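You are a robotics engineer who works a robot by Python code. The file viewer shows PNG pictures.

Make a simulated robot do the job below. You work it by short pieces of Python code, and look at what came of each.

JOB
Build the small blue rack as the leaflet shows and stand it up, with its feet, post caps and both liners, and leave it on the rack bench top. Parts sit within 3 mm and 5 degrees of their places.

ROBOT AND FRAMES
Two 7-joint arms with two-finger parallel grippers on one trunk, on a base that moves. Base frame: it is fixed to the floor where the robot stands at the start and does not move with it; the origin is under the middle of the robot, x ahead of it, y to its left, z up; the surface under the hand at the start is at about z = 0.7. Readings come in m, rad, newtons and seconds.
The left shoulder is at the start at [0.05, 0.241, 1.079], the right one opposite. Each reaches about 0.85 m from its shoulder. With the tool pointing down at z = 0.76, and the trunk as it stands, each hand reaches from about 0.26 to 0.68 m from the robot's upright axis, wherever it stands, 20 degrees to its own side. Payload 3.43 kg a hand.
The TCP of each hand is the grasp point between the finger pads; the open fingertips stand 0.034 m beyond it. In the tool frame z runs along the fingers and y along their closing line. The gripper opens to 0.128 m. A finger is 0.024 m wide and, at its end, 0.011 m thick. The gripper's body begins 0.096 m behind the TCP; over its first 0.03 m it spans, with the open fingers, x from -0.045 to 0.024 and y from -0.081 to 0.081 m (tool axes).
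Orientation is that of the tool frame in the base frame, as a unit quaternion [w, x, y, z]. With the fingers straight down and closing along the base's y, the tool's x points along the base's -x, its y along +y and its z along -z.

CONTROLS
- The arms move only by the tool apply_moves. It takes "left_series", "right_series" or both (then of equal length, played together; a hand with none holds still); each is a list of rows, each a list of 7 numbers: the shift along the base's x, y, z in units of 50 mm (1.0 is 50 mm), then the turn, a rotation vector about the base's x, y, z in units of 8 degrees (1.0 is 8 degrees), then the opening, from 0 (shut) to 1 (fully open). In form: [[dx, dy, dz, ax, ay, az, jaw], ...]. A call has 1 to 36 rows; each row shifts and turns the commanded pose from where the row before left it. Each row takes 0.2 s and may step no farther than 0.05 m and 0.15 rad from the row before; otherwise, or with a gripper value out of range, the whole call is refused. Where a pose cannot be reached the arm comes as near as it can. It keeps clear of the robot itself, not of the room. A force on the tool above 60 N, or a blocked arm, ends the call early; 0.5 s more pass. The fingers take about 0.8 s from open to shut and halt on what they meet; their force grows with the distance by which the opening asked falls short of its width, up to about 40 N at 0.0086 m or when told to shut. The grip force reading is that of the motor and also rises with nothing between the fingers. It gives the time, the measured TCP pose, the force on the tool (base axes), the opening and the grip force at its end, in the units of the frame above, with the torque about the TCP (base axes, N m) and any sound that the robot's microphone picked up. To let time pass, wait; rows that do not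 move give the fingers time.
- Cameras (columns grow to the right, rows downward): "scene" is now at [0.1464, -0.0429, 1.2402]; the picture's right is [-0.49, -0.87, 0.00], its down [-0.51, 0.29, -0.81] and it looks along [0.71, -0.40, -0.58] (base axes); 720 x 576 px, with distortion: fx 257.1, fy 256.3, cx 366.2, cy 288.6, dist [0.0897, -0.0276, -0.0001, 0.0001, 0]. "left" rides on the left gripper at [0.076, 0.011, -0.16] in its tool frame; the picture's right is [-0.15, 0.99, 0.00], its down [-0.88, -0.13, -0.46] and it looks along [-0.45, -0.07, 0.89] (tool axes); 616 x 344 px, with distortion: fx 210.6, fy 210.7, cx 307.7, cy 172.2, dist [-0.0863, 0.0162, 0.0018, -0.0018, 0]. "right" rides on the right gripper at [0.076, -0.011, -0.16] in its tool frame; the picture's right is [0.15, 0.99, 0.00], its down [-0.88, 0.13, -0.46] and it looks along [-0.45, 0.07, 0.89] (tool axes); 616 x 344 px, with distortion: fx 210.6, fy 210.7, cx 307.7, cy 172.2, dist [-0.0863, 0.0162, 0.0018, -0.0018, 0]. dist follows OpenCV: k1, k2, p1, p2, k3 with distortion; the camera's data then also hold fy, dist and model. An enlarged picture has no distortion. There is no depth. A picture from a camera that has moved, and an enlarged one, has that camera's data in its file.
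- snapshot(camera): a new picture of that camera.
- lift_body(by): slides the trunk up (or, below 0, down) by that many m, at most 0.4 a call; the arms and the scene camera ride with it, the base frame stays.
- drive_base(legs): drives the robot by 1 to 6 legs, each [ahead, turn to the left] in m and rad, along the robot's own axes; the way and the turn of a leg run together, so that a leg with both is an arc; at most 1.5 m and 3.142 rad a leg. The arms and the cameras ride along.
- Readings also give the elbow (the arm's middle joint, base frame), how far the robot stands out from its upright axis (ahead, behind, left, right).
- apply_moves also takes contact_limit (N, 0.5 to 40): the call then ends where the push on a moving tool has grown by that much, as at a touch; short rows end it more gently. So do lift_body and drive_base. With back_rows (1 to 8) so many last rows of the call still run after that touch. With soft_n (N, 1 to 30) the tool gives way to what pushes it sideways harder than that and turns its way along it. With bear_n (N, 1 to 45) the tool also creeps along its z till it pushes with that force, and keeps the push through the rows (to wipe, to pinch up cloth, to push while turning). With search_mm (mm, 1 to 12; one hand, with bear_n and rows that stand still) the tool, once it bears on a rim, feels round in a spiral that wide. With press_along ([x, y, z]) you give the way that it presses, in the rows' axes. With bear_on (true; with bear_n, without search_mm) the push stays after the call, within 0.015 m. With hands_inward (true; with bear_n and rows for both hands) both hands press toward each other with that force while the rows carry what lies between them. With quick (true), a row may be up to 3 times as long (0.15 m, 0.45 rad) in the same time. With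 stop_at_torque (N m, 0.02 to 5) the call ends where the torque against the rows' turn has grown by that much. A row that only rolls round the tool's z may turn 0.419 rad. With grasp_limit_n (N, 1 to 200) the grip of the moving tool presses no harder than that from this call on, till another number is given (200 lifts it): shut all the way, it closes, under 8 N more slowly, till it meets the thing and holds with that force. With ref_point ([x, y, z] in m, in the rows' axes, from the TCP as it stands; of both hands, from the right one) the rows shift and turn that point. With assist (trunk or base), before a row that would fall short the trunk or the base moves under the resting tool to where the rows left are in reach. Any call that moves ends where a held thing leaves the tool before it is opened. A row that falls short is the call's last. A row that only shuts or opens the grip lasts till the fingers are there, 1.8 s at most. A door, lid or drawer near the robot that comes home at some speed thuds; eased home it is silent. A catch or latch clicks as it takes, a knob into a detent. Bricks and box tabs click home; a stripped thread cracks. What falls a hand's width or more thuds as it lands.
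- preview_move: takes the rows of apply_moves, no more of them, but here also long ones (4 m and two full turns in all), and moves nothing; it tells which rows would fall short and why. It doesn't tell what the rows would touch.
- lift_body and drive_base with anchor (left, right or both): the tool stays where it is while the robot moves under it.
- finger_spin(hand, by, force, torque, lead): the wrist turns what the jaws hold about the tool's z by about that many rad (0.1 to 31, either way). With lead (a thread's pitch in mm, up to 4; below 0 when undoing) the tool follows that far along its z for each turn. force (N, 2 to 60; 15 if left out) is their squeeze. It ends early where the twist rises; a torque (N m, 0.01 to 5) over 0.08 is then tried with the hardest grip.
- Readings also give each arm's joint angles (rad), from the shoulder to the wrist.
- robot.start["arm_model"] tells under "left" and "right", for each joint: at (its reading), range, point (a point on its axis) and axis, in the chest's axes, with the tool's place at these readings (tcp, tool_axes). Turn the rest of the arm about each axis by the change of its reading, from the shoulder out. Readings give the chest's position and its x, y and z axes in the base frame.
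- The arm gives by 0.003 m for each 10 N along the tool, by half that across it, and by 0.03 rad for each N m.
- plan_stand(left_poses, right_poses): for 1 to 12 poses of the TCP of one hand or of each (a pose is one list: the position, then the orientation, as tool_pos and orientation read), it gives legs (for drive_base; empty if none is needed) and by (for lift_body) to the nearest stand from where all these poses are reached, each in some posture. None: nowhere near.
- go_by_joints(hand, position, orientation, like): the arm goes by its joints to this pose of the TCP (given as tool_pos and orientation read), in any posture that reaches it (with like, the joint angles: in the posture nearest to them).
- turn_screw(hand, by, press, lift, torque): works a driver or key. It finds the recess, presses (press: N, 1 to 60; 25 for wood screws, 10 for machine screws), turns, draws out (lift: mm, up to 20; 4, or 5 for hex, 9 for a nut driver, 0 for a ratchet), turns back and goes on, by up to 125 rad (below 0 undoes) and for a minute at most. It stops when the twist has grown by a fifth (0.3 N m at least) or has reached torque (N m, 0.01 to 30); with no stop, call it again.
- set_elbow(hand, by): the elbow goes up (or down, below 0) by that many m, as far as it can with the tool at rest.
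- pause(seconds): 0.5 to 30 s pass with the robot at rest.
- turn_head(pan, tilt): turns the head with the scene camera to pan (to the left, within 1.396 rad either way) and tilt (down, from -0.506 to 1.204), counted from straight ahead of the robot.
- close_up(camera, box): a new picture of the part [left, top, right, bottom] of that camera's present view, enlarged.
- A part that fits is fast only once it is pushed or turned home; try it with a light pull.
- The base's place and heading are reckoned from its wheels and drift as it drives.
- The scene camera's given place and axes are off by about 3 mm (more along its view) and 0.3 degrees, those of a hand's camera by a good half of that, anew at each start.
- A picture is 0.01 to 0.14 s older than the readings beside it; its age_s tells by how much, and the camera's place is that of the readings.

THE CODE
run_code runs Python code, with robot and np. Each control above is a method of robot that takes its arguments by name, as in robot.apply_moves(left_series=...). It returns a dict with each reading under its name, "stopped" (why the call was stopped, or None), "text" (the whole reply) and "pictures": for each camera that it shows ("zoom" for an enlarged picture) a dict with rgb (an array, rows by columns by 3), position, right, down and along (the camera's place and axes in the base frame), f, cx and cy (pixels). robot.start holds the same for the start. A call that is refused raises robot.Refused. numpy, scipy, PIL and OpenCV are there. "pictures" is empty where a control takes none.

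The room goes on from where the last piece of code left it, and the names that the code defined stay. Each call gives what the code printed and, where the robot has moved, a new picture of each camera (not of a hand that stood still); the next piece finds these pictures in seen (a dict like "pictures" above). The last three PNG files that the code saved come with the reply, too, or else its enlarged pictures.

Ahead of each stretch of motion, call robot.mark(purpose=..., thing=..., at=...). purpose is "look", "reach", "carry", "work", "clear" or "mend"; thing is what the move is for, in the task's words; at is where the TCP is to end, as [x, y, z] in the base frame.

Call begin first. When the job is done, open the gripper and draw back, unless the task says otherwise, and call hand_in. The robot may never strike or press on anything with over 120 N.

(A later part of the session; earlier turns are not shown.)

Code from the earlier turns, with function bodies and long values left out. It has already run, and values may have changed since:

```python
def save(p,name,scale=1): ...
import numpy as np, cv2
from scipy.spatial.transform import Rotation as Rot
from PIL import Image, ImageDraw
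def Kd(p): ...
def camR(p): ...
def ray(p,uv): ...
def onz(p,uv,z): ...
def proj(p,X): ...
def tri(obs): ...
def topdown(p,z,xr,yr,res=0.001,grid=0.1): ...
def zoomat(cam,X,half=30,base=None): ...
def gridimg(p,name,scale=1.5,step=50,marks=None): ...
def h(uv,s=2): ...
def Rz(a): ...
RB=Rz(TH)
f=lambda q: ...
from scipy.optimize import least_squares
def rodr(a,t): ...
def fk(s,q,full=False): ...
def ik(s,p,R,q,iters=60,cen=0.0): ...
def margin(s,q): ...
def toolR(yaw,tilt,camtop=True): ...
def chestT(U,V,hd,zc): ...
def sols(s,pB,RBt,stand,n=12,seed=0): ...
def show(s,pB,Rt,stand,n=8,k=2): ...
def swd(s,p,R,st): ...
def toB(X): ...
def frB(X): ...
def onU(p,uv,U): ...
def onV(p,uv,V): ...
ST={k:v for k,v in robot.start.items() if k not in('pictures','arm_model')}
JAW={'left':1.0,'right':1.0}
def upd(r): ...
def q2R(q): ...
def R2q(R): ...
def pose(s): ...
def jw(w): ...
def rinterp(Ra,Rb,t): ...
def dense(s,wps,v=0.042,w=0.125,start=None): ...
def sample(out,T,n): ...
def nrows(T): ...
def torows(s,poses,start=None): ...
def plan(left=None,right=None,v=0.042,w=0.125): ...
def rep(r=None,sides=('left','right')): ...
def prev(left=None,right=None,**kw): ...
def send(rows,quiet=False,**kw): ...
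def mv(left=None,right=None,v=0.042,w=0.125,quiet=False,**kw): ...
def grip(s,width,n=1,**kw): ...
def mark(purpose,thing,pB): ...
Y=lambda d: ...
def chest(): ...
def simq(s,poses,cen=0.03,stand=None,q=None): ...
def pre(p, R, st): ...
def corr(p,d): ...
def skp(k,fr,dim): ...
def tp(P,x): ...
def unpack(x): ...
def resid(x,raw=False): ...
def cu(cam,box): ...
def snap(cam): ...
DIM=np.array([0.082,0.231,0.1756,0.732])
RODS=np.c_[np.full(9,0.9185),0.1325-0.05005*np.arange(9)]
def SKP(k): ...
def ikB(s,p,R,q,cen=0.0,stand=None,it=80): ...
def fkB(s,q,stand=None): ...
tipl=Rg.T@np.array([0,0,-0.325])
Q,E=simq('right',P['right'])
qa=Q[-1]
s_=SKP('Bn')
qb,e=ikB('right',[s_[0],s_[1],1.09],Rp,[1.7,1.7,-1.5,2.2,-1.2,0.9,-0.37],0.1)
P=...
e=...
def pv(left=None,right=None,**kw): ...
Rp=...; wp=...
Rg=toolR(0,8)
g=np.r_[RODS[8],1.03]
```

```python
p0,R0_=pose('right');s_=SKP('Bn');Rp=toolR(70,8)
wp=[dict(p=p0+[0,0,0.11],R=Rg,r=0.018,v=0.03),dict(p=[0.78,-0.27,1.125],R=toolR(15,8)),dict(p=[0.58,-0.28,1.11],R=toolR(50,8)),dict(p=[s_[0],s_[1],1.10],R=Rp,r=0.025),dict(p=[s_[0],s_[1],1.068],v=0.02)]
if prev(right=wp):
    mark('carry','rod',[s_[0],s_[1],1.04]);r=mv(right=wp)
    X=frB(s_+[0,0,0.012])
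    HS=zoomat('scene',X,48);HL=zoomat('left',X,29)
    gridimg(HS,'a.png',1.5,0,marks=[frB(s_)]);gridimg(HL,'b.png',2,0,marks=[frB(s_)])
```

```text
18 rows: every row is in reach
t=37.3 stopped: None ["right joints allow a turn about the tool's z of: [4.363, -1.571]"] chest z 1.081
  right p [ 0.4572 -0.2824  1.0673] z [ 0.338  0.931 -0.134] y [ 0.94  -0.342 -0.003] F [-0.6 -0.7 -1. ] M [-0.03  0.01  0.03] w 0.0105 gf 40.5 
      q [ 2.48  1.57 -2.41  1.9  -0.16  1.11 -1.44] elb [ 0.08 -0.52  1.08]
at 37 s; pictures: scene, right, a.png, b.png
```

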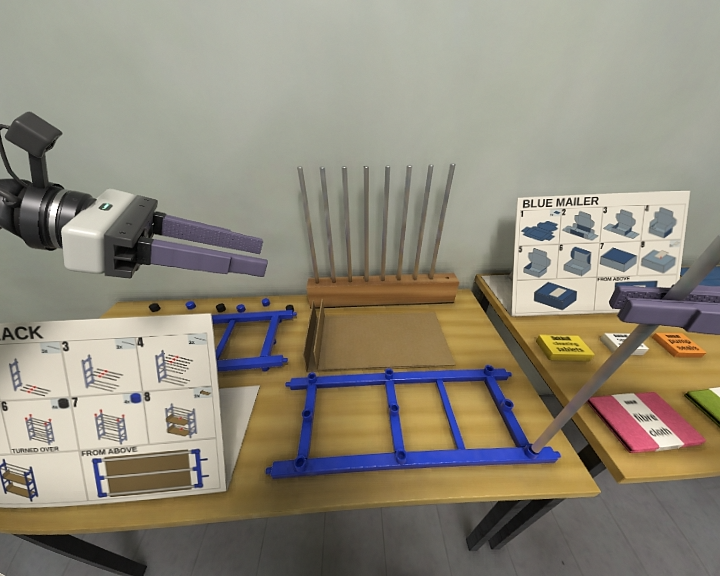

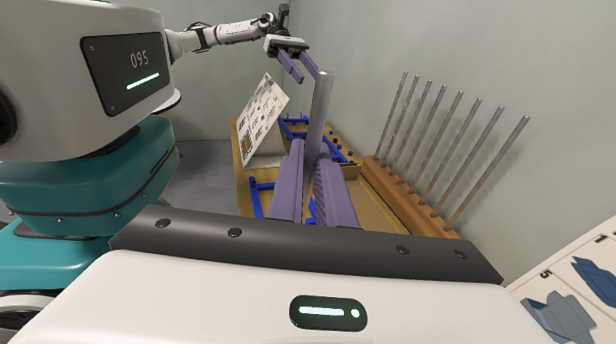

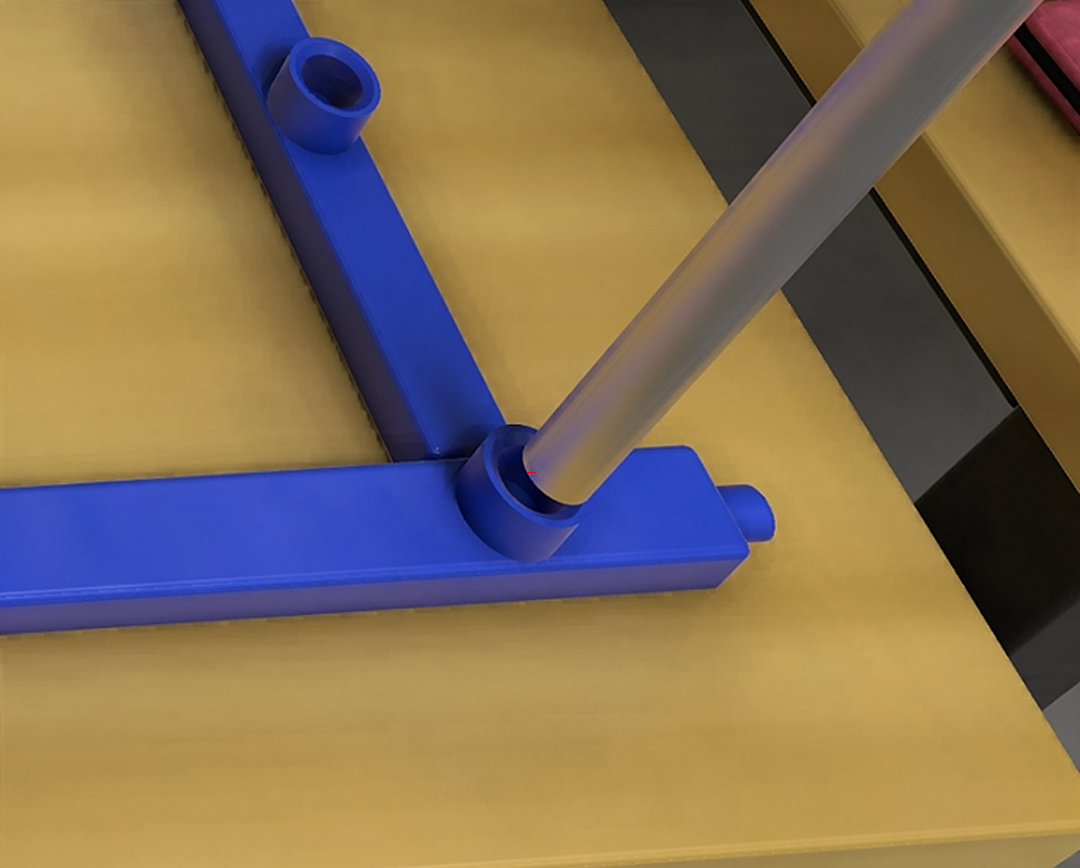

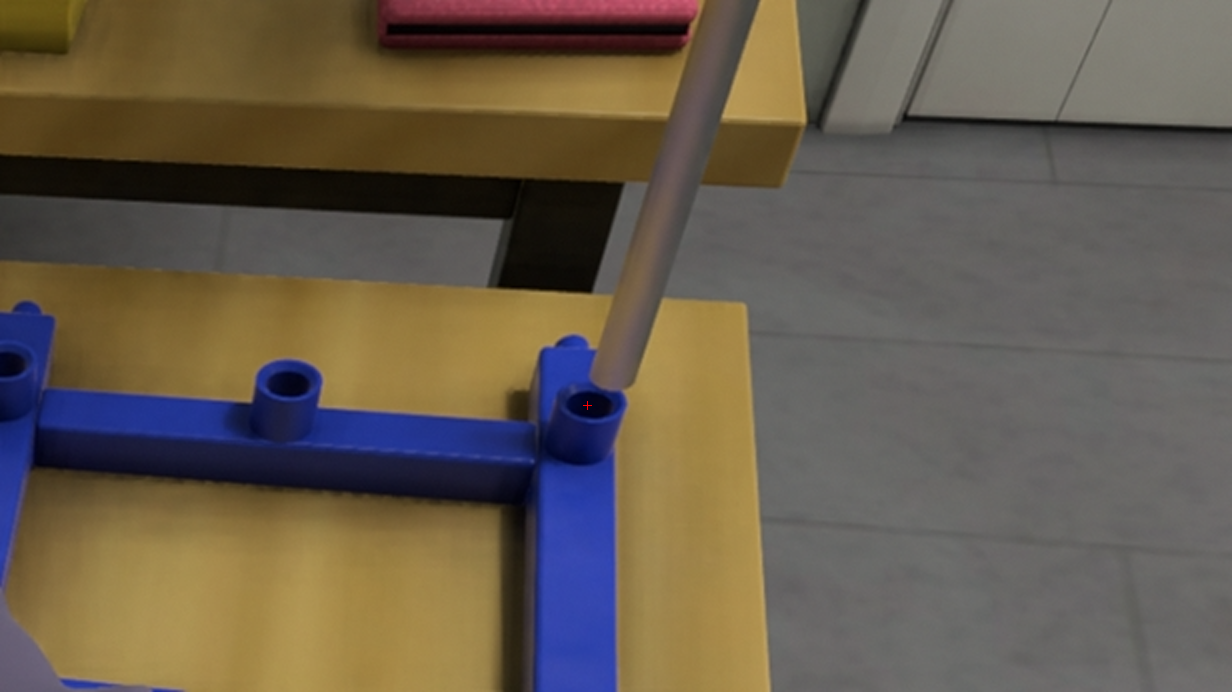

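```python
from scipy.ndimage import map_coordinates, gaussian_filter
def prepimg(p):
    if '_lab' not in p:
        im=np.asarray(p['rgb']).astype(np.float32);p['_lab']=np.stack([gaussian_filter(im[...,k],0.8) for k in range(3)],-1)
    return p['_lab']
def basis(a):
    a=np.array(a,float);a/=np.linalg.norm(a);u=np.cross(a,[1,0,0.]) if abs(a[0])<0.9 else np.cross(a,[0,1.,0]);u/=np.linalg.norm(u);return a,u,np.cross(a,u)
def circ(c,ax,r,cam,part='all',n=20):
    a,u,v=basis(ax);d=cam-c;d=d-a*(d@a);d/=np.linalg.norm(d);e=np.cross(a,d)
    t={'all':np.linspace(0,2*np.pi,n,endpoint=False),'near':np.linspace(-1.25,1.25,n//2),'far':np.pi+np.linspace(-1.25,1.25,n//2)}[part]
    return c+r*(np.outer(np.cos(t),d)+np.outer(np.sin(t),e)),-np.outer(np.sin(t),d)+np.outer(np.cos(t),e)
def sil(c,ax,r,cam,s0,s1,n=14):
    a=np.array(ax,float);a/=np.linalg.norm(a);d=cam-c;d=d-a*(d@a);d/=np.linalg.norm(d);e=np.cross(a,d)
    L=c+np.outer(np.linspace(s0,s1,n),a);return np.r_[L+r*e,L-r*e],np.tile(a,(2*n,1))
def seg(a,b,n=10):
    a=np.array(a,float);b=np.array(b,float);t=np.linspace(0.05,0.95,n);return a+np.outer(t,b-a),np.tile((b-a)/np.linalg.norm(b-a),(n,1))
def cat(L): return np.concatenate([l[0] for l in L]),np.concatenate([l[1] for l in L])
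def edgefit(model,x0,pics,ranges=(12,6,3,2),prior=None,thr=2.0,verbose=True):
    x=np.array(x0,float)
    for rg in ranges:
        D=[]
        for p in pics:
            cam=toB(p['position']);X,T=model(x,cam,p);uv=proj(p,frB(X));t=proj(p,frB(X+T*1e-4))-uv;t/=np.linalg.norm(t,axis=1)[:,None]+1e-12;nn=np.c_[-t[:,1],t[:,0]]
            H,W=p['rgb'].shape[:2];s=np.arange(-rg-1,rg+1.01,0.25);im=prepimg(p);pr=0
            for o in (-1,0,1):
                Q=uv[:,None,:]+s[None,:,None]*nn[:,None,:]+o*t[:,None,:]
                pr=pr+np.stack([map_coordinates(im[...,k],[Q[...,1],Q[...,0]],order=1,mode='nearest') for k in range(3)],-1)/3
            G=np.linalg.norm(pr[:,8:]-pr[:,:-8],axis=2)/2;ss=s[4:-4]
            G2=G*np.exp(-0.5*(ss/(rg*1.0))**2);i=G2.argmax(1);g_=G[np.arange(len(i)),i]
            for _ in range(4):
                up=(i<len(ss)-1)&(G[np.arange(len(i)),np.minimum(i+1,len(ss)-1)]>G[np.arange(len(i)),i]);dn=(i>0)&(G[np.arange(len(i)),np.maximum(i-1,0)]>G[np.arange(len(i)),i]);i=i+up-(dn&~up)
            ok=(uv[:,0]>3)&(uv[:,0]<W-4)&(uv[:,1]>3)&(uv[:,1]<H-4)&(g_>thr)&(i>0)&(i<len(ss)-1)
            D.append((p,cam,ok,uv+ss[i][:,None]*nn,nn,np.minimum(g_/8,1)**0.5))
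        def res(x):
            o=[((proj(p,frB(model(x,cam,p)[0]))-e)*nn).sum(1)[ok]*w_[ok] for p,cam,ok,e,nn,w_ in D]
            if prior is not None:o.append((x-np.array(x0))/np.array(prior)*0.5)
            return np.concatenate(o)
        x=least_squares(res,x,x_scale=0.001,loss='soft_l1' if rg>4 else 'cauchy',f_scale=max(0.5,rg/6)).x
    r_=res(x)
    if verbose:print('  fit med|res| %.2f px, inliers %d/%d'%(np.median(np.abs(r_)),(np.abs(r_)<1).sum(),sum(len(d[2]) for d in D)))
    return x
def overlay(p,curves,center=None,half=110,scale=3):
    im=np.asarray(p['rgb']).astype(np.uint8);H,W=im.shape[:2]
    if center is not None:
        uv=proj(p,frB(center));l=int(np.clip(uv[0]-half,0,max(W-2*half,0)));t=int(np.clip(uv[1]-half,0,max(H-2*half,0)));im=im[t:t+2*half,l:l+2*half]
    else:l=t=0
    im=cv2.resize(im,None,fx=scale,fy=scale,interpolation=cv2.INTER_CUBIC)
    for X,col in curves:
        for uv in np.atleast_2d(proj(p,frB(X))):
            c=(uv-[l,t]+.5)*scale-.5
            if 0<=c[0]<im.shape[1] and 0<=c[1]<im.shape[0]:cv2.circle(im,(int(round(c[0])),int(round(c[1]))),1,col,-1)
    return im
def sheet(ims,name='a.png'):
    H=max(i.shape[0] for i in ims);Image.fromarray(np.hstack([np.pad(i,((0,H-i.shape[0]),(0,4),(0,0))) for i in ims])).save(name)
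UP=np.array([0,0,1.])
def rodtip(s,s_,pics,tip0,show=True):
    p,R=pose(s)
    def model(x,cam,pic):
        a=p-x[:3];return cat([sil(x[:3],a,0.006,cam,0.003,0.05),circ(x[:3],a,0.0058,cam,'near',24)])
    x=edgefit(model,tip0,pics,ranges=(14,8,4,2))
    if show:sheet([overlay(q,[(model(x,toB(q['position']),q)[0],(255,0,0)),(circ(s_,UP,0.0095,toB(q['position']))[0],(0,255,0))],s_+[0,0,0.01],half=hf,scale=sc) for q,hf,sc in zip(pics,(110,74),(2,3))])
    return x
p,R=pose('right');tip0=p+R@(R0_.T@np.array([0,0,-0.3257]))
tip=rodtip('right',s_,[HS,HL],tip0);print('pred',tip0,'fit',tip,'socket',s_,'off',(tip-s_)*1000)
```

```text
fit med|res| 0.31 px, inliers 67/80
pred [ 0.4587 -0.2805  0.7416] fit [ 0.4574 -0.2837  0.7418] socket [ 0.4613 -0.2843  0.732 ] off [-3.9197  0.6603  9.8327]
at 37 s; pictures: a.png
```

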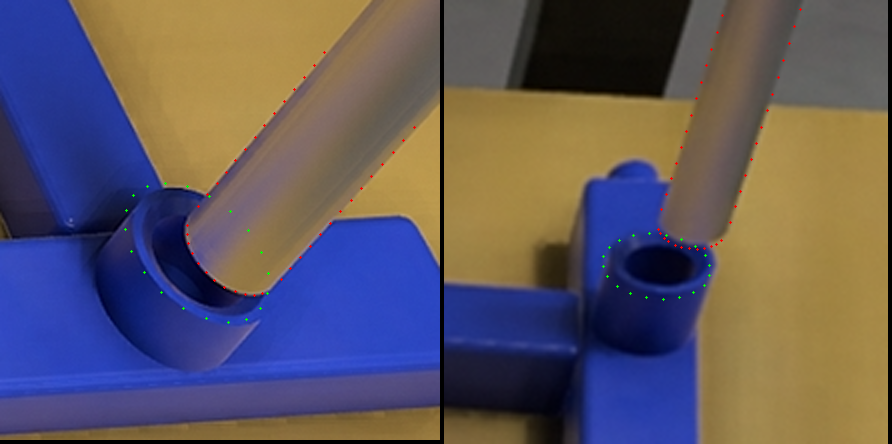

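```python
def sockmodel(c,cam,full=True):
    return cat([circ(c,UP,0.0095,cam,'all' if full else 'near',28),sil(c,UP,0.0095,cam,-0.013,-0.002,6),circ(c-[0,0,0.0155],UP,0.0095,cam,'near',16)])
def sockfit(s0,pics):
    x=edgefit(lambda x,cam,p:sockmodel(x,cam),s0,pics,ranges=(5,3,2),prior=[0.003,0.003,0.0005],thr=1.2);return x
for k in ('Bm','Bn'):
    x=sockfit(SKP(k),[HS,HL]);print(k,(x-SKP(k))*1000)
sk=x
d=sk-tip;p,R=pose('right')
r=send({'right_series':torows('right',[(p+[d[0],d[1],-0.005],R,0)])+[[0,0,0,0,0,0,0]]})
HS=zoomat('scene',X,48);HL=zoomat('left',X,29)
tip=rodtip('right',sk,[HS,HL],tip+pose('right')[0]-p);print((tip-sk)*1000)
```

```text
fit med|res| 0.30 px, inliers 84/96
Bm [-0.4473 -0.0926  0.8352]
  fit med|res| 0.36 px, inliers 80/96
Bn [-0.8375 -0.4518  0.604 ]
t=37.7 stopped: None ["right joints allow a turn about the tool's z of: [4.363, -1.396]"] chest z 1.081
  right p [ 0.4606 -0.2849  1.0638] z [ 0.34   0.931 -0.134] y [ 0.939 -0.343 -0.002] F [ 0.8  0.6 -1. ] M [-0.02 -0.03  0.01] w 0.0105 gf 40.1 
      q [ 2.46  1.55 -2.42  1.88 -0.14  1.11 -1.47] elb [ 0.08 -0.52  1.08]
  fit med|res| 0.23 px, inliers 64/80
[ 1.3329 -1.282   5.0324]
at 38 s; pictures: scene, right, a.png
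```

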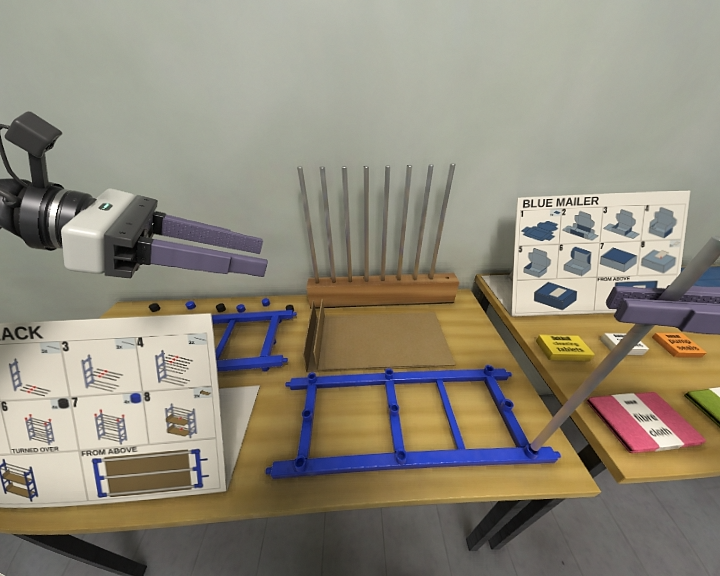

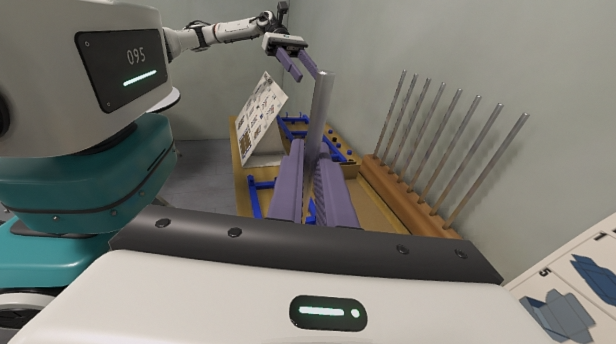

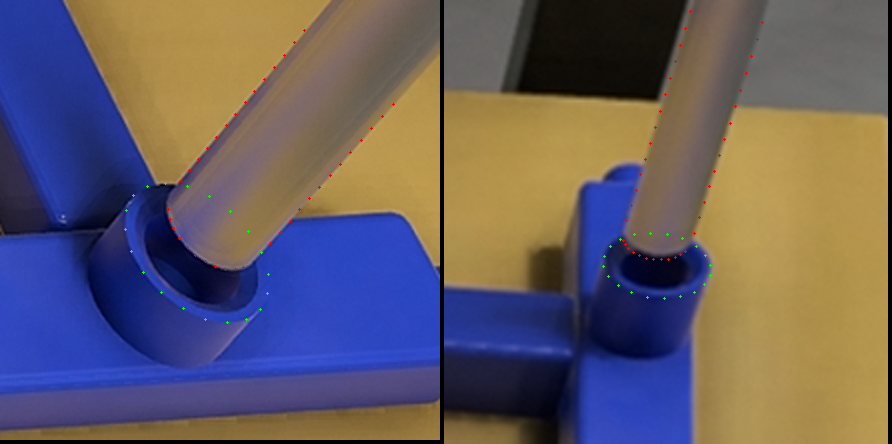

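```python
def anchor(p,curves,ranges=(8,4,2)):
    """shift the camera (across its line of sight) so that the known curves fit"""
    cam=toB(p['position']);X,T=curves(cam);a,u,v=basis(X.mean(0)-cam)
    x=edgefit(lambda x,c,pp:(X+x[0]*u+x[1]*v,T),[0,0],[p],ranges=ranges,thr=1.2,verbose=False)
    q=dict(p);q['position']=p['position']-RB@(x[0]*u+x[1]*v);return q,np.hypot(*x)
def measure_rod(s,k,obs,tip0,show=True):
    s_=SKP(k);X=frB(s_+[0,0,0.012]);pics=[]
    for cam in obs:
        p=zoomat(cam,X,48 if cam=='scene' else 29)
        q,sh=anchor(p,lambda c:sockmodel(s_,c));pics.append(q);print('  %s shift %.1f mm'%(cam,sh*1000),end='')
    t=rodtip(s,s_,pics,tip0,show);print('  tip-socket mm',((t-s_)*1000).round(1));return t-s_
FA=[0.5430,-0.0536,-0.0009,1];DIM[3]=0.7325
off=measure_rod('right','Bn',['scene','left'],tip)
```

```text
scene shift 0.5 mm  left shift 0.6 mm  fit med|res| 0.03 px, inliers 73/80
  tip-socket mm [ 1.1 -0.8  5.8]
at 38 s; pictures: a.png
```

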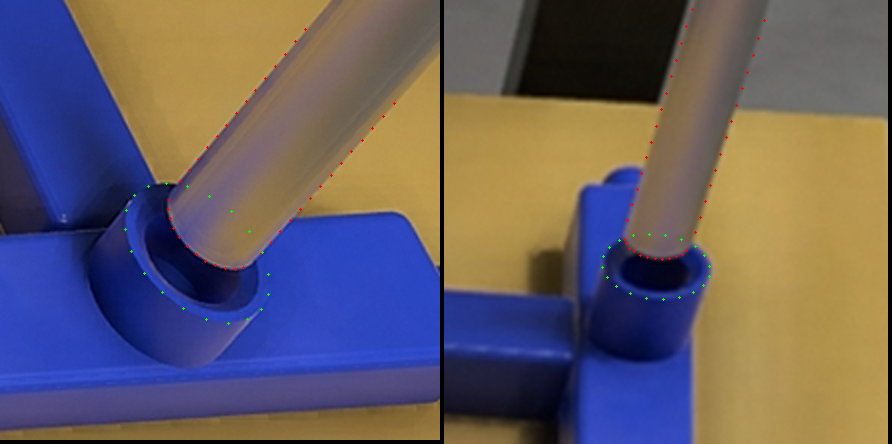

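```python
def rowB(d,j,rv=(0,0,0)): return [float(x) for x in np.r_[RB@np.array(d,float)/0.05,np.degrees(RB@np.array(rv,float))/8,j]]
z0=pose('right')[0][2];ztop=z0-off[2]
mark('work','rod',[*SKP('Bn')[:2],ztop-0.016])
r=send({'right_series':[rowB([-off[0]*0.8,-off[1]*0.8,-0.004],0)]+[rowB([0,0,-0.004],0)]*6},contact_limit=6)
print('depth',ztop-pose('right')[0][2])
HS=zoomat('scene',X,48);HL=zoomat('left',X,29);sheet([overlay(HS,[],s_,110,2),overlay(HL,[],s_,74,3)])
```

```text
t=39.7 stopped: stopped in row 7 (right hand): the force on the tool changed by as much as was asked; the commanded pose now lies on the row's line, as far along as the tool got ["right joints allow a turn about the tool's z of: [4.538, -1.396]", 'heard: snap', "stopped in row 7 (right hand): the force on the tool changed by as much as was asked; the commanded pose now lies on the row's line, as far along as the tool got"] chest z 1.081
  right p [ 0.4607 -0.2835  1.0422] z [ 0.341  0.93  -0.138] y [ 0.939 -0.344 -0.002] F [-0.3  0.2  1.4] M [-0.15  0.03  0.01] w 0.0105 gf 40.1 
      q [ 2.41  1.56 -2.43  1.89 -0.14  1.1  -1.53] elb [ 0.08 -0.52  1.08]
depth 0.015751623101014633
at 40 s; pictures: scene, right, a.png
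```

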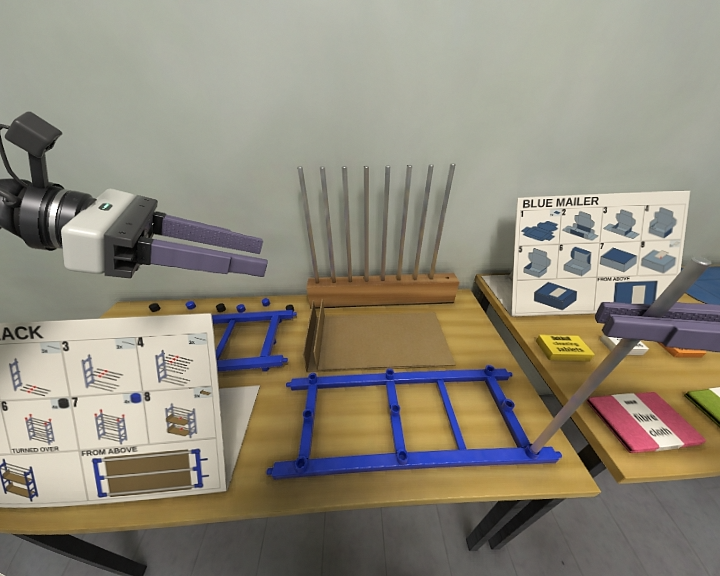

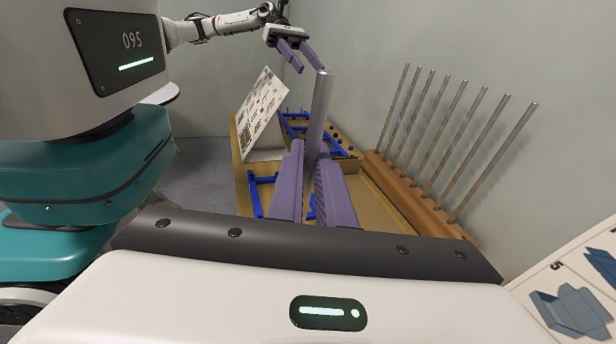

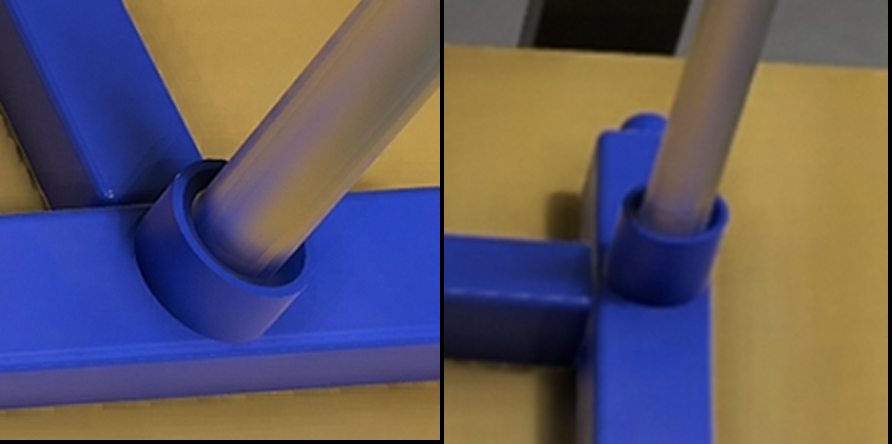

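```python
r=send({'right_series':[rowB([0,0,-0.002],0)]*3},contact_limit=15)
print('depth',ztop-pose('right')[0][2])
```

```text
t=40.5 stopped: None ["right joints allow a turn about the tool's z of: [4.538, -1.396]"] chest z 1.080
  right p [ 0.4608 -0.2837  1.0422] z [ 0.34   0.931 -0.136] y [ 0.939 -0.343  0.001] F [-2.2  1.4 11.4] M [-0.09  0.11 -0.07] w 0.0106 gf 40.0 
      q [ 2.4   1.55 -2.43  1.89 -0.13  1.1  -1.54] elb [ 0.08 -0.52  1.08]
depth 0.015751623101014633
at 41 s; pictures: scene
```

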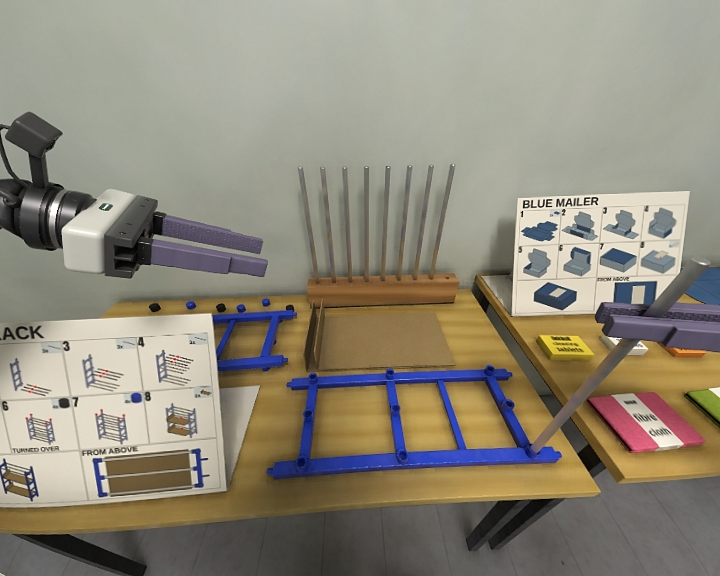

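```python
def handpts(w):
    P=[]
    for sg in (-1,1):
        for z in np.linspace(-0.096,0.030,12):
            th=0.011 if z>-0.012 else 0.019
            for x in (-0.008,0.008):
                for y in (w/2+0.004,w/2+th-0.004):P.append((x,sg*y,z,0.004))
    for z in (-0.106,-0.13,-0.16):
        for x in (-0.035,-0.01,0.016):
            for y in np.linspace(-0.073,0.073,9):P.append((x,y,z,0.011))
    for z in (-0.185,-0.21):P.append((0,0,z,0.045))
    P+= [(0.08,0,-0.165,0.032),(0.055,0,-0.19,0.025),(0.085,0,-0.21,0.025)]
    return np.array(P)
def armpts(s,q,w,stand=None,pr=None):
    p,R,P=fkB(s,q,stand)
    if pr is not None:p,R=pr
    H=handpts(w);A=np.c_[H[:,:3]@R.T+p,H[:,3]];L=['hand']*len(A)
    B=[np.r_[P[5]+(P[3]-P[5])*t,0.055 if t<0.1 else 0.048+0.012*t] for t in np.linspace(0,1,9)]+[np.r_[P[3]+(P[1]-P[3])*t,0.062] for t in np.linspace(0.12,1,8)]
    return np.r_[A,B],L+['fore']*9+['upper']*8
def segd(X,a,b):
    a=np.array(a,float);d=np.array(b,float)-a;t=np.clip((X-a)@d/(d@d),0,1);return np.linalg.norm(X-a-np.outer(t,d),axis=1)
def rectd(X,o,e1,e2):
    o=np.array(o,float);e1=np.array(e1,float);e2=np.array(e2,float)
    a=np.clip((X-o)@e1/(e1@e1),0,1);b=np.clip((X-o)@e2/(e2@e2),0,1);return np.linalg.norm(X-o-np.outer(a,e1)-np.outer(b,e2),axis=1)
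INH=set(range(8));DONE=['Bn']
def world():
    W={'leaflet':lambda X:rectd(X,[0.443,0.24,0.70],[0,0.425,0],[0.15,0,0.265]),'wall':lambda X:0.972-X[:,0],
       'bench':lambda X:rectd(X,[0.405,-1.5,0.70],[0.56,0,0],[0,2.26,0]),'leaflet2':lambda X:rectd(X,[0.76,-0.87,0.70],[0,0.43,0],[0.15,0,0.265]),
       'holder':lambda X:np.minimum(rectd(X,[0.893,-0.296,0.785],[0.05,0,0],[0,0.458,0]),rectd(X,[0.893,-0.296,0.70],[0,0,0.085],[0,0.458,0]))}
    if LIPS:W['lips']=lambda X:np.min([rectd(X,[0.66,v_,0.70],[0.195,0,0],[0,0,0.078]) for v_ in LIPS],0)
    for i in INH:W['rod%d'%i]=lambda X,i=i:segd(X,[*RODS[i],0.78],[*RODS[i],1.105])-0.006
    for k in DONE:W[k]=lambda X,k=k:segd(X,SKP(k),SKP(k)+[0,0,0.384])-0.006
    W.update(EXTRA);return W
LIPS=[0.116,0.14];EXTRA={}
def check(s,poses,skip=(),held=None,q=None,stand=None,thr=0.03,say=True):
    Q,E=simq(s,poses,q=q,stand=stand);W=world();best={}
    for i,(qq,(p,R,j)) in enumerate(zip(Q,poses)):
        A,L=armpts(s,qq,max(j*0.128,0.011),stand,(p,R))
        if held is not None:A=np.r_[A,np.c_[held[:,:3]@R.T+p,held[:,3]]];L=L+['held']*len(held)
        for n,f in W.items():
            if n in skip:continue
            d=f(A[:,:3])-A[:,3];k=d.argmin()
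            if d[k]<best.get(n,(9,))[0]:best[n]=(round(float(d[k]),3),L[k],i)
    if say:print('  ',s,len(poses),'rows; q',Q[-1].round(2),'m %.2f'%min(margin(s,q_).min() for q_ in Q),'err %.3f'%E.max(),{n:b for n,b in best.items() if b[0]<thr})
    return Q,best
def PP(s,wp,start=None,v=0.042,w=0.125,j0=None):
    old=JAW[s]
    if j0 is not None:JAW[s]=j0
    o,T=dense(s,wp,v,w,start);JAW[s]=old;P=sample(o,T,nrows(T)*2);return P
# observer place for the right hand: least occlusion
order=['Bm','Bf','Mf','Mm','Mn','Tn','Tm','Tf'];res_=[]
for U in np.arange(0.30,0.56,0.005):
  for V in (-0.56,-0.60,-0.64):
    c_=np.array([U,V]);m=9
    for i,k in enumerate(order):
        t=SKP(k)[:2];d=t-c_
        for o in ['Bn']+order[:i]:
            u=(SKP(o)[:2]-c_)@d/(d@d)
            if u<1:m=min(m,abs(np.cross(d,SKP(o)[:2]-c_))/np.linalg.norm(d)-0.006-0.0095*u)
    res_.append((round(m,4),round(U,3),V))
print(sorted(res_)[::-1][:8])
```

```text
[(np.float64(-0.0001), np.float64(0.365), -0.64), (np.float64(-0.0007), np.float64(0.375), -0.6), (np.float64(-0.0007), np.float64(0.37), -0.64), (np.float64(-0.0009), np.float64(0.38), -0.6), (np.float64(-0.0012), np.float64(0.39), -0.56), (np.float64(-0.0014), np.float64(0.385), -0.56), (np.float64(-0.002), np.float64(0.36), -0.64), (np.float64(-0.0026), np.float64(0.42), -0.56)]
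at 41 s; pictures: none, as the robot has not moved
```

```python
def rodheld(R,d,zg): 
    zs=np.linspace(0.705,1.105,15)-zg
    return np.c_[np.array([0,0,d])+np.outer(zs,R.T@UP),np.full(15,0.006)]
def rodplan(i,k,yawg,yawp,tilt=8,d=0.0,zg=1.03,via=None):
    Rg=toolR(yawg,tilt);Rp=toolR(yawp,tilt);G=np.r_[RODS[i],zg]-d*Rg[:,2];s_=SKP(k)
    H=np.r_[s_[:2],zg+(s_[2]+0.008-0.705)]-d*Rp[:,2]
    appr=[dict(p=G-Rg[:,2]*0.075,R=Rg,j=jw(0.028),r=0.035),dict(p=G,v=0.028)]
    mid=via or []
    carry=[dict(p=G+[0,0,0.108],R=Rg,r=0.018,v=0.03)]+mid+[dict(p=H+[0,0,0.04],R=Rp,r=0.03),dict(p=H,v=0.02)]
    return dict(i=i,k=k,Rg=Rg,Rp=Rp,G=G,H=H,appr=appr,carry=carry,d=d,zg=zg)
def chk_cycle(pl,pre_wp,start=None,q=None):
    P=PP('left',pre_wp+pl['appr'],start,j0=jw(0.03));Q,b=check('left',P,skip=['rod%d'%pl['i']],q=q)
    INH.discard(pl['i'])
    P=PP('left',pl['carry']+[dict(p=pl['H']-[0,0,0.024])],(pl['G'],pl['Rg']),j0=0);Q,b=check('left',P,skip=['holder','bench'],held=rodheld(pl['Rg'],pl['d'],pl['zg']),q=Q[-1]);INH.add(pl['i'])
    print('     elbow',fkB('left',Q[-1])[2][3].round(2))
    return Q[-1]
pR,RR=pose('right')
wr=[dict(p=pR-RR[:,2]*0.08,j=jw(0.04),r=0.03),dict(p=[0.40,-0.50,0.91],R=toolR(70,25))]
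check('right',PP('right',wr,j0=jw(0.04)),skip=['Bn'])
pl=rodplan(7,'Bm',-34,-55,5,0.018,1.02)
q=chk_cycle(pl,[])
print(pv(left=pl['appr']+pl['carry']),pv(right=wr))
```

```text
right 18 rows; q [ 1.75  1.51 -2.02  1.14 -0.36  1.68 -1.89] m 0.19 err 0.000 {}
   left 30 rows; q [ 1.67 -0.13 -2.03  0.55 -2.86  0.29  1.78] m 0.00 err 0.188 {'leaflet': (-0.028, 'fore', 22), 'wall': (0.027, 'hand', 29), 'rod6': (0.003, 'hand', 29)}
   left 34 rows; q [ 2.53 -0.4  -2.27  1.91 -2.86  0.99  2.76] m 0.00 err 0.082 {'rod6': (0.012, 'hand', 6)}
     elbow [0.36 0.09 1.3 ]
 row 10, 11, 12, 27, 28 (row 10: joint 5 at its end (1 is at the shoulder); short by 0.018 m and 0.035 rad; an ok
at 41 s; pictures: scene
```

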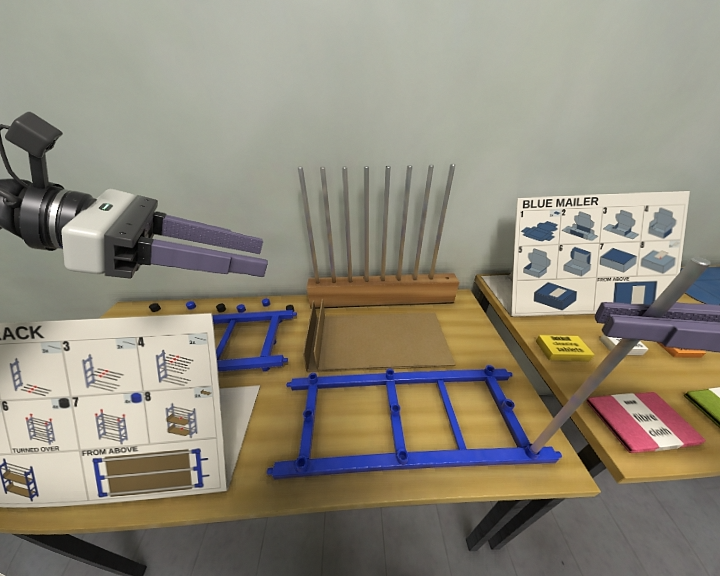

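```python
for tilt in (0,8,14,18):
  for yawg in (-34,-42):
    pl=rodplan(7,'Bm',yawg,-60,tilt,0.018,1.01)
    print(tilt,yawg,pv(left=pl['appr'])[:90],'|',pv(left=pl['appr']+pl['carry'])[:90])
```

```text
0 -34  row 10, 11, 12 (row 10: the arm would meet the robot's body; short by 0.01 m and 0.017 ra |  row 10, 11, 12, 26, 27 (row 10: the arm would meet the robot's body; short by 0.03 m and 
0 -42 ok |  row 21, 22, 23, 24, 25, 26 (row 21: joint 5 at its end (1 is at the shoulder); short by 0
8 -34  row 11, 12 (row 11: joint 5 at its end (1 is at the shoulder); short by 0.02 m and 0.035  |  row 11, 28 (row 11: joint 5 at its end (1 is at the shoulder); short by 0.033 m and 0.052
8 -42 ok |  row 26, 27, 28 (row 26: joint 5 at its end (1 is at the shoulder); short by 0.006 m and 0
14 -34 ok | ok
14 -42 ok | ok
18 -34 ok | ok
18 -42 ok |  row 15 (row 15: the arm is stretched; short by 0.011 m and 0.0 rad; another posture of th
at 41 s; pictures: scene
```

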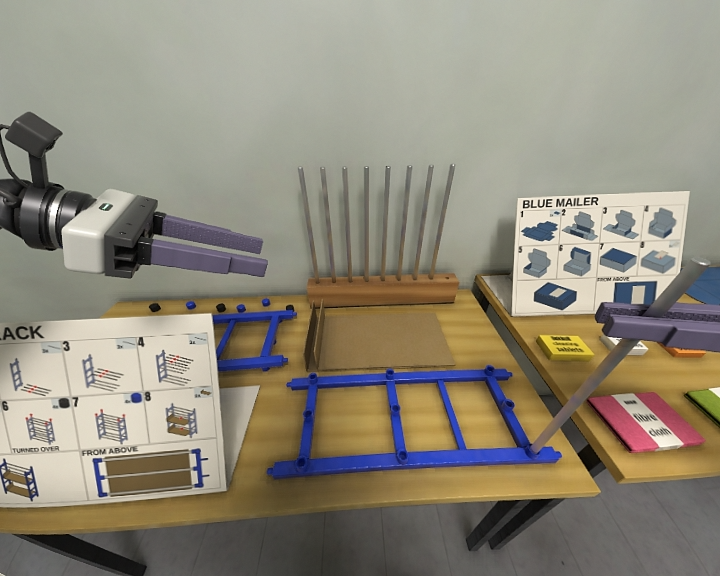

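```python
CMD={'left':pose('left'),'right':(pose('right')[0]+[0,0,-0.005],pose('right')[1])}
def send(rows,quiet=False,**kw):
    n=len(next(iter(rows.values())));k=int(np.ceil(n/36));m=int(np.ceil(n/k))
    for i in range(0,n,m):
        r=upd(robot.apply_moves(**{a:b[i:i+m] for a,b in rows.items()},**kw))
        if r.get('stopped'):break
    for a,b in rows.items():
        s=a[:-7];JAW[s]=b[-1][6]
        if r.get('stopped') or 'bear_n' in kw or 'soft_n' in kw:CMD[s]=pose(s)
        else:
            p,R=CMD[s]
            for row in b:p=p+np.array(row[:3])@RB*0.05;R=Rot.from_rotvec(np.radians(np.array(row[3:6])@RB*8)).as_matrix()@R
            CMD[s]=(p,R)
    if not quiet:rep(r,[a[:-7] for a in rows])
    return r
def plan(left=None,right=None,v=0.042,w=0.125):
    D={s:dense(s,wp,v,w,CMD[s]) for s,wp in (('left',left),('right',right)) if wp}
    n=max(nrows(T) for o,T in D.values())
    P={s:sample(o,T,n) for s,(o,T) in D.items()}
    return {s+'_series':torows(s,P[s],CMD[s]) for s in P},P
def pv(left=None,right=None,**kw):
    rows,P=plan(left,right,**kw);n=len(next(iter(rows.values())))
    if n>36:
        k=int(np.ceil(n/35));rows={s+'_series':torows(s,P[s][k-1::k]+[P[s][-1]],CMD[s]) for s in P}
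    t=robot.preview_move(**rows)['text'];return 'ok' if t.startswith('every row') else t[:260]
def rep(r=None,sides=('left','right')):
    if r is not None:
        extra=[l for l in r['text'].split('\n') if not any(l.startswith(k) for k in('time_s','left_','right_','left joints','right joints','trunk travel','robot x','stands out','chest ','head pan','stopped in'))]
        print('t=%.1f'%ST['time_s'],'stopped:',(r.get('stopped') or '')[:100],extra,'chest z %.3f'%ST['chest position'][2])
    for s in sides:
        p,R=pose(s)
        print(' ',s,'p',p.round(4),'err',((p-CMD[s][0])*1000).round(1),'z',R[:,2].round(3),'y',R[:,1].round(3),'F',(np.array(ST[s+'_ft_force'])@RB).round(1),'M',(np.array(ST[s+'_ft_torque'])@RB).round(2),'w',ST[s+'_gripper_width'],'\n      q',np.round(ST[s+'_joint angles'],2),'elb',toB(ST[s+'_elbow']).round(2))
pl=rodplan(7,'Bm',-34,-60,15,0.018,1.01);pl['appr'][0]['j']=jw(0.024)
chk_cycle(pl,[])
mark('clear','rod',[0.40,-0.50,0.91])
send({'right_series':[rowB([0,0,0.005],0),rowB([0,0,0],jw(0.036))]},quiet=True)
print(pv(left=pl['appr'],right=wr))
```

```text
left 30 rows; q [ 1.56 -0.15 -1.54  0.49 -2.37  0.37  0.8 ] m 0.20 err 0.000 {'wall': (0.028, 'hand', 29), 'rod6': (0.005, 'hand', 29)}
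   left 34 rows; q [ 1.63  0.11 -1.6   1.9  -2.8   0.96  1.43] m 0.06 err 0.000 {'rod6': (0.011, 'hand', 0)}
     elbow [0.53 0.21 1.1 ]
ok
at 41 s; pictures: scene, right
```

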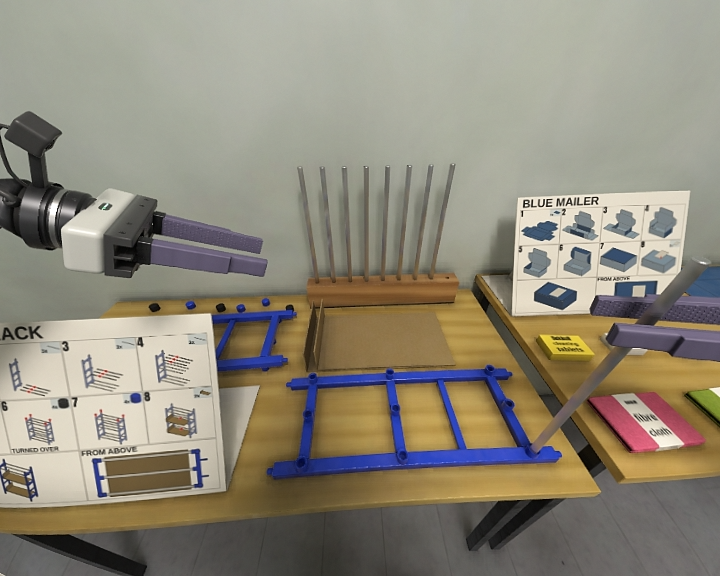

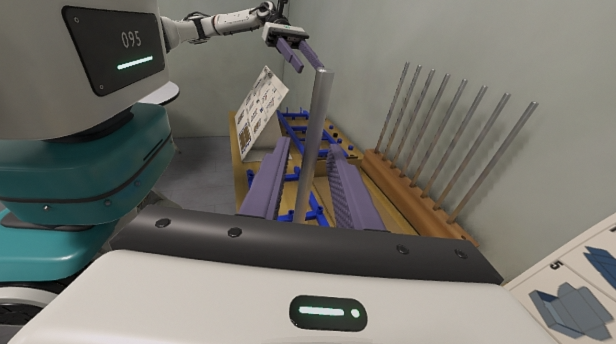

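```python
_dense=dense
def dense(s,wps,v=0.042,w=0.125,start=None):
    p,R=start or pose(s);j=JAW[s];N=[dict(p=p,R=R,j=j)]
    for a in wps:
        b=dict(a);b['p']=np.array(a.get('p',N[-1]['p']),float);b.setdefault('R',N[-1]['R']);b.setdefault('j',N[-1]['j']);N.append(b)
    def at(i,t):
        a,b=N[i],N[i+1];return a['p']+(b['p']-a['p'])*t,rinterp(a['R'],b['R'],t),a['j']+(b['j']-a['j'])*min(1,t/b.get('jf',0.6))
    Ls=[max(np.linalg.norm(N[i+1]['p']-N[i]['p']),0.3*Rot.from_matrix(N[i+1]['R']@N[i]['R'].T).magnitude(),1e-6) for i in range(len(N)-1)]
    out=[];t0=0
    for i in range(len(N)-1):
        vv=N[i+1].get('v',v);ww=N[i+1].get('w',w)
        r=N[i+1].get('r',0.04) if i<len(N)-2 else 0
        t1=1-min(r/Ls[i],0.5)
        for t in np.linspace(t0,t1,30): out.append(at(i,t)+(vv,ww))
        if i<len(N)-2:
            t0=min(r/Ls[i+1],0.5);v2=N[i+2].get('v',v);w2=N[i+2].get('w',w)
            for u in np.linspace(0,1,16)[1:-1]:
                A=at(i,t1+(1-t1)*u);B=at(i+1,t0*u)
                out.append((A[0]*(1-u)+B[0]*u,rinterp(A[1],B[1],u),A[2]*(1-u)+B[2]*u,vv*(1-u)+v2*u,ww*(1-u)+w2*u))
    T=[0]
    for a,b in zip(out[:-1],out[1:]):
        T.append(T[-1]+max(np.linalg.norm(b[0]-a[0])/b[3],Rot.from_matrix(b[1]@a[1].T).magnitude()/b[4],abs(b[2]-a[2])/0.25,1e-9))
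    return out,np.array(T)
pl=rodplan(7,'Bm',-34,-80,15,0.018,1.01);pl['appr'][0]['j']=jw(0.024)
mark('reach','rod',pl['G'])
r=mv(left=pl['appr'],right=wr)
z=cu('left',[220,20,400,220]);gridimg(z,'a.png',1.3,0,marks=[frB([*RODS[i],zz]) for i in (6,7) for zz in (1.105,1.01)])
```

```text
t=44.9 stopped:  [] chest z 1.073
  left p [ 0.9039 -0.2094  1.0152] err [-0.2 -0.9  0.5] z [ 0.802 -0.539 -0.258] y [-0.558 -0.83  -0.002] F [-0.5  0.3  0.1] M [0. 0. 0.] w 0.0245 
      q [ 1.58 -0.15 -1.56  0.5  -2.33  0.38  0.79] elb [0.51 0.13 1.08]
  right p [ 0.4015 -0.5009  0.9119] err [ 1.5 -0.9  1.9] z [ 0.308  0.853 -0.421] y [ 0.94  -0.341 -0.003] F [-0.7 -0.2 -0.1] M [0.01 0.   0.01] w 0.0395 
      q [ 2.14  1.49 -2.44  1.14 -0.32  1.68 -1.9 ] elb [ 0.1  -0.52  1.08]
at 45 s; pictures: scene, right, left, a.png
```

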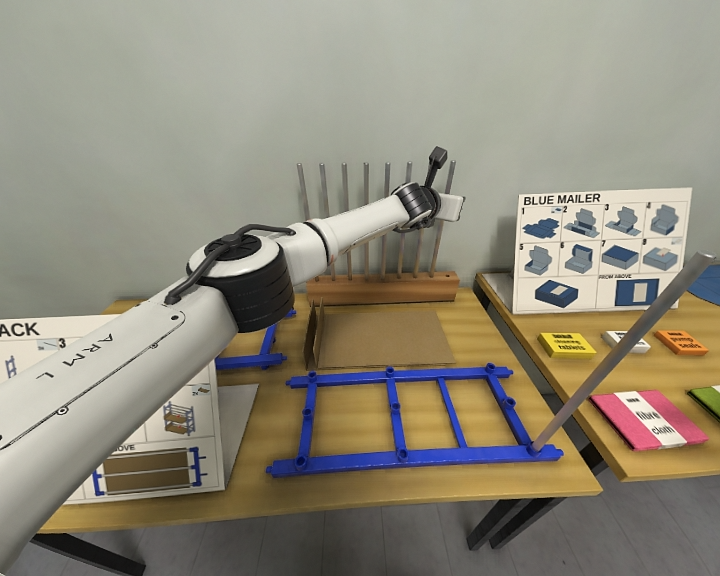

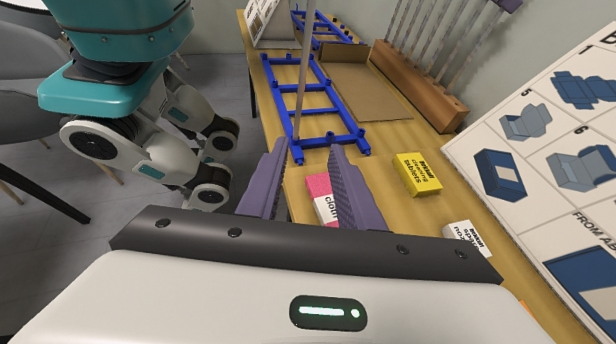

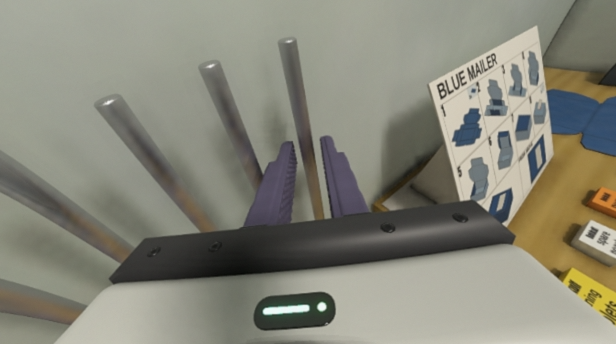

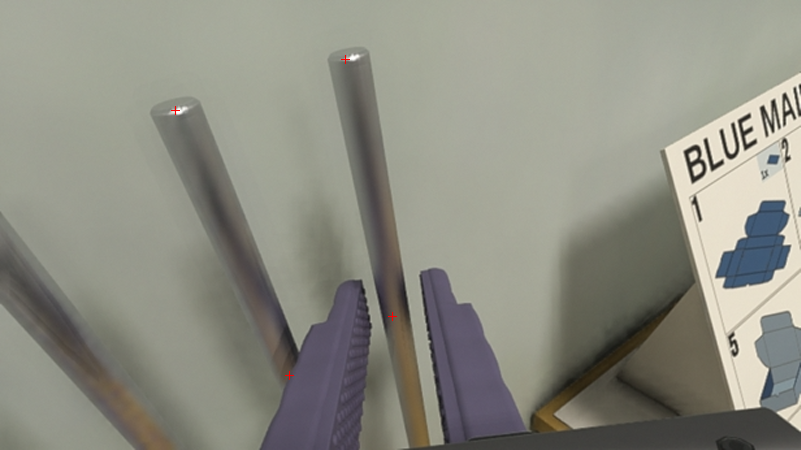

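```python
ALLK=[a+b for a in 'BMT' for b in 'nmf']
def fit_frame(show=False):
    global FA
    pics=[zoomat('scene',frB(SKP(k)),62) for k in ('Bm','Tm')]
    def model(x,cam,p):
        fr=[x[0],x[1],x[2]/0.2,1];L=[]
        for k in ALLK:
            c=skp(k,fr,DIM);L+=[sil(c,UP,0.0095,cam,-0.013,-0.002,6),circ(c-[0,0,0.0155],UP,0.0095,cam,'near',16),circ(c,UP,0.0095,cam,'near' if k in DONE else 'all',24)]
        return cat(L)
    x=edgefit(model,[FA[0],FA[1],FA[2]*0.2],pics,ranges=(8,4,2),thr=1.2);FA=[x[0],x[1],x[2]/0.2,1];print('  frame',np.round(FA,4))
    if show:sheet([overlay(p,[(model(x,toB(p['position']),p)[0],(255,0,0))],scale=1) for p in pics],'b.png')
def take_and_hover(pl,obs=('scene','right')):
    global OFF
    grip('left',0,quiet=True)
    if not 0.009<ST['left_gripper_width']<0.0125:print('bad grip');rep();return False
    p0,R0=pose('left');pl['tipl']=R0.T@(np.r_[RODS[pl['i']],0.705]-p0)
    INH.discard(pl['i'])
    t=pv(left=pl['carry'])
    if t!='ok':print(t);return False
    mark('carry','rod',pl['H']-[0,0,0.024]);r=mv(left=pl['carry'])
    if r.get('stopped'):return False
    p,R=pose('left');OFF=measure_rod('left',pl['k'],obs,p+R@pl['tipl']);print('  predicted',((p+R@pl['tipl']-SKP(pl['k']))*1000).round(1));return True
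fit_frame(True)
pl=rodplan(7,'Bm',-34,-80,15,0.018,1.01)
take_and_hover(pl)
```

```text
fit med|res| 0.53 px, inliers 187/768
  frame [ 0.5421 -0.0551  0.0038  1.    ]
t=49.3 stopped:  [] chest z 1.074
  left p [ 0.5399 -0.2713  1.0521] err [-0.  -2.3  1.9] z [ 0.167 -0.952 -0.257] y [-0.985 -0.174  0.002] F [ 1.1 -0.9 -0.8] M [ 0.03 -0.    0.  ] w 0.0104 
      q [ 1.6   0.25 -1.48  1.78 -2.29  0.49  0.79] elb [0.53 0.25 1.08]
  scene shift 0.4 mm  right shift 1.4 mm  fit med|res| 0.43 px, inliers 45/80
  tip-socket mm [-1.  -3.3  9. ]
  predicted [ 0.  -2.   9.2]
at 49 s; pictures: scene, left, b.png, a.png
```

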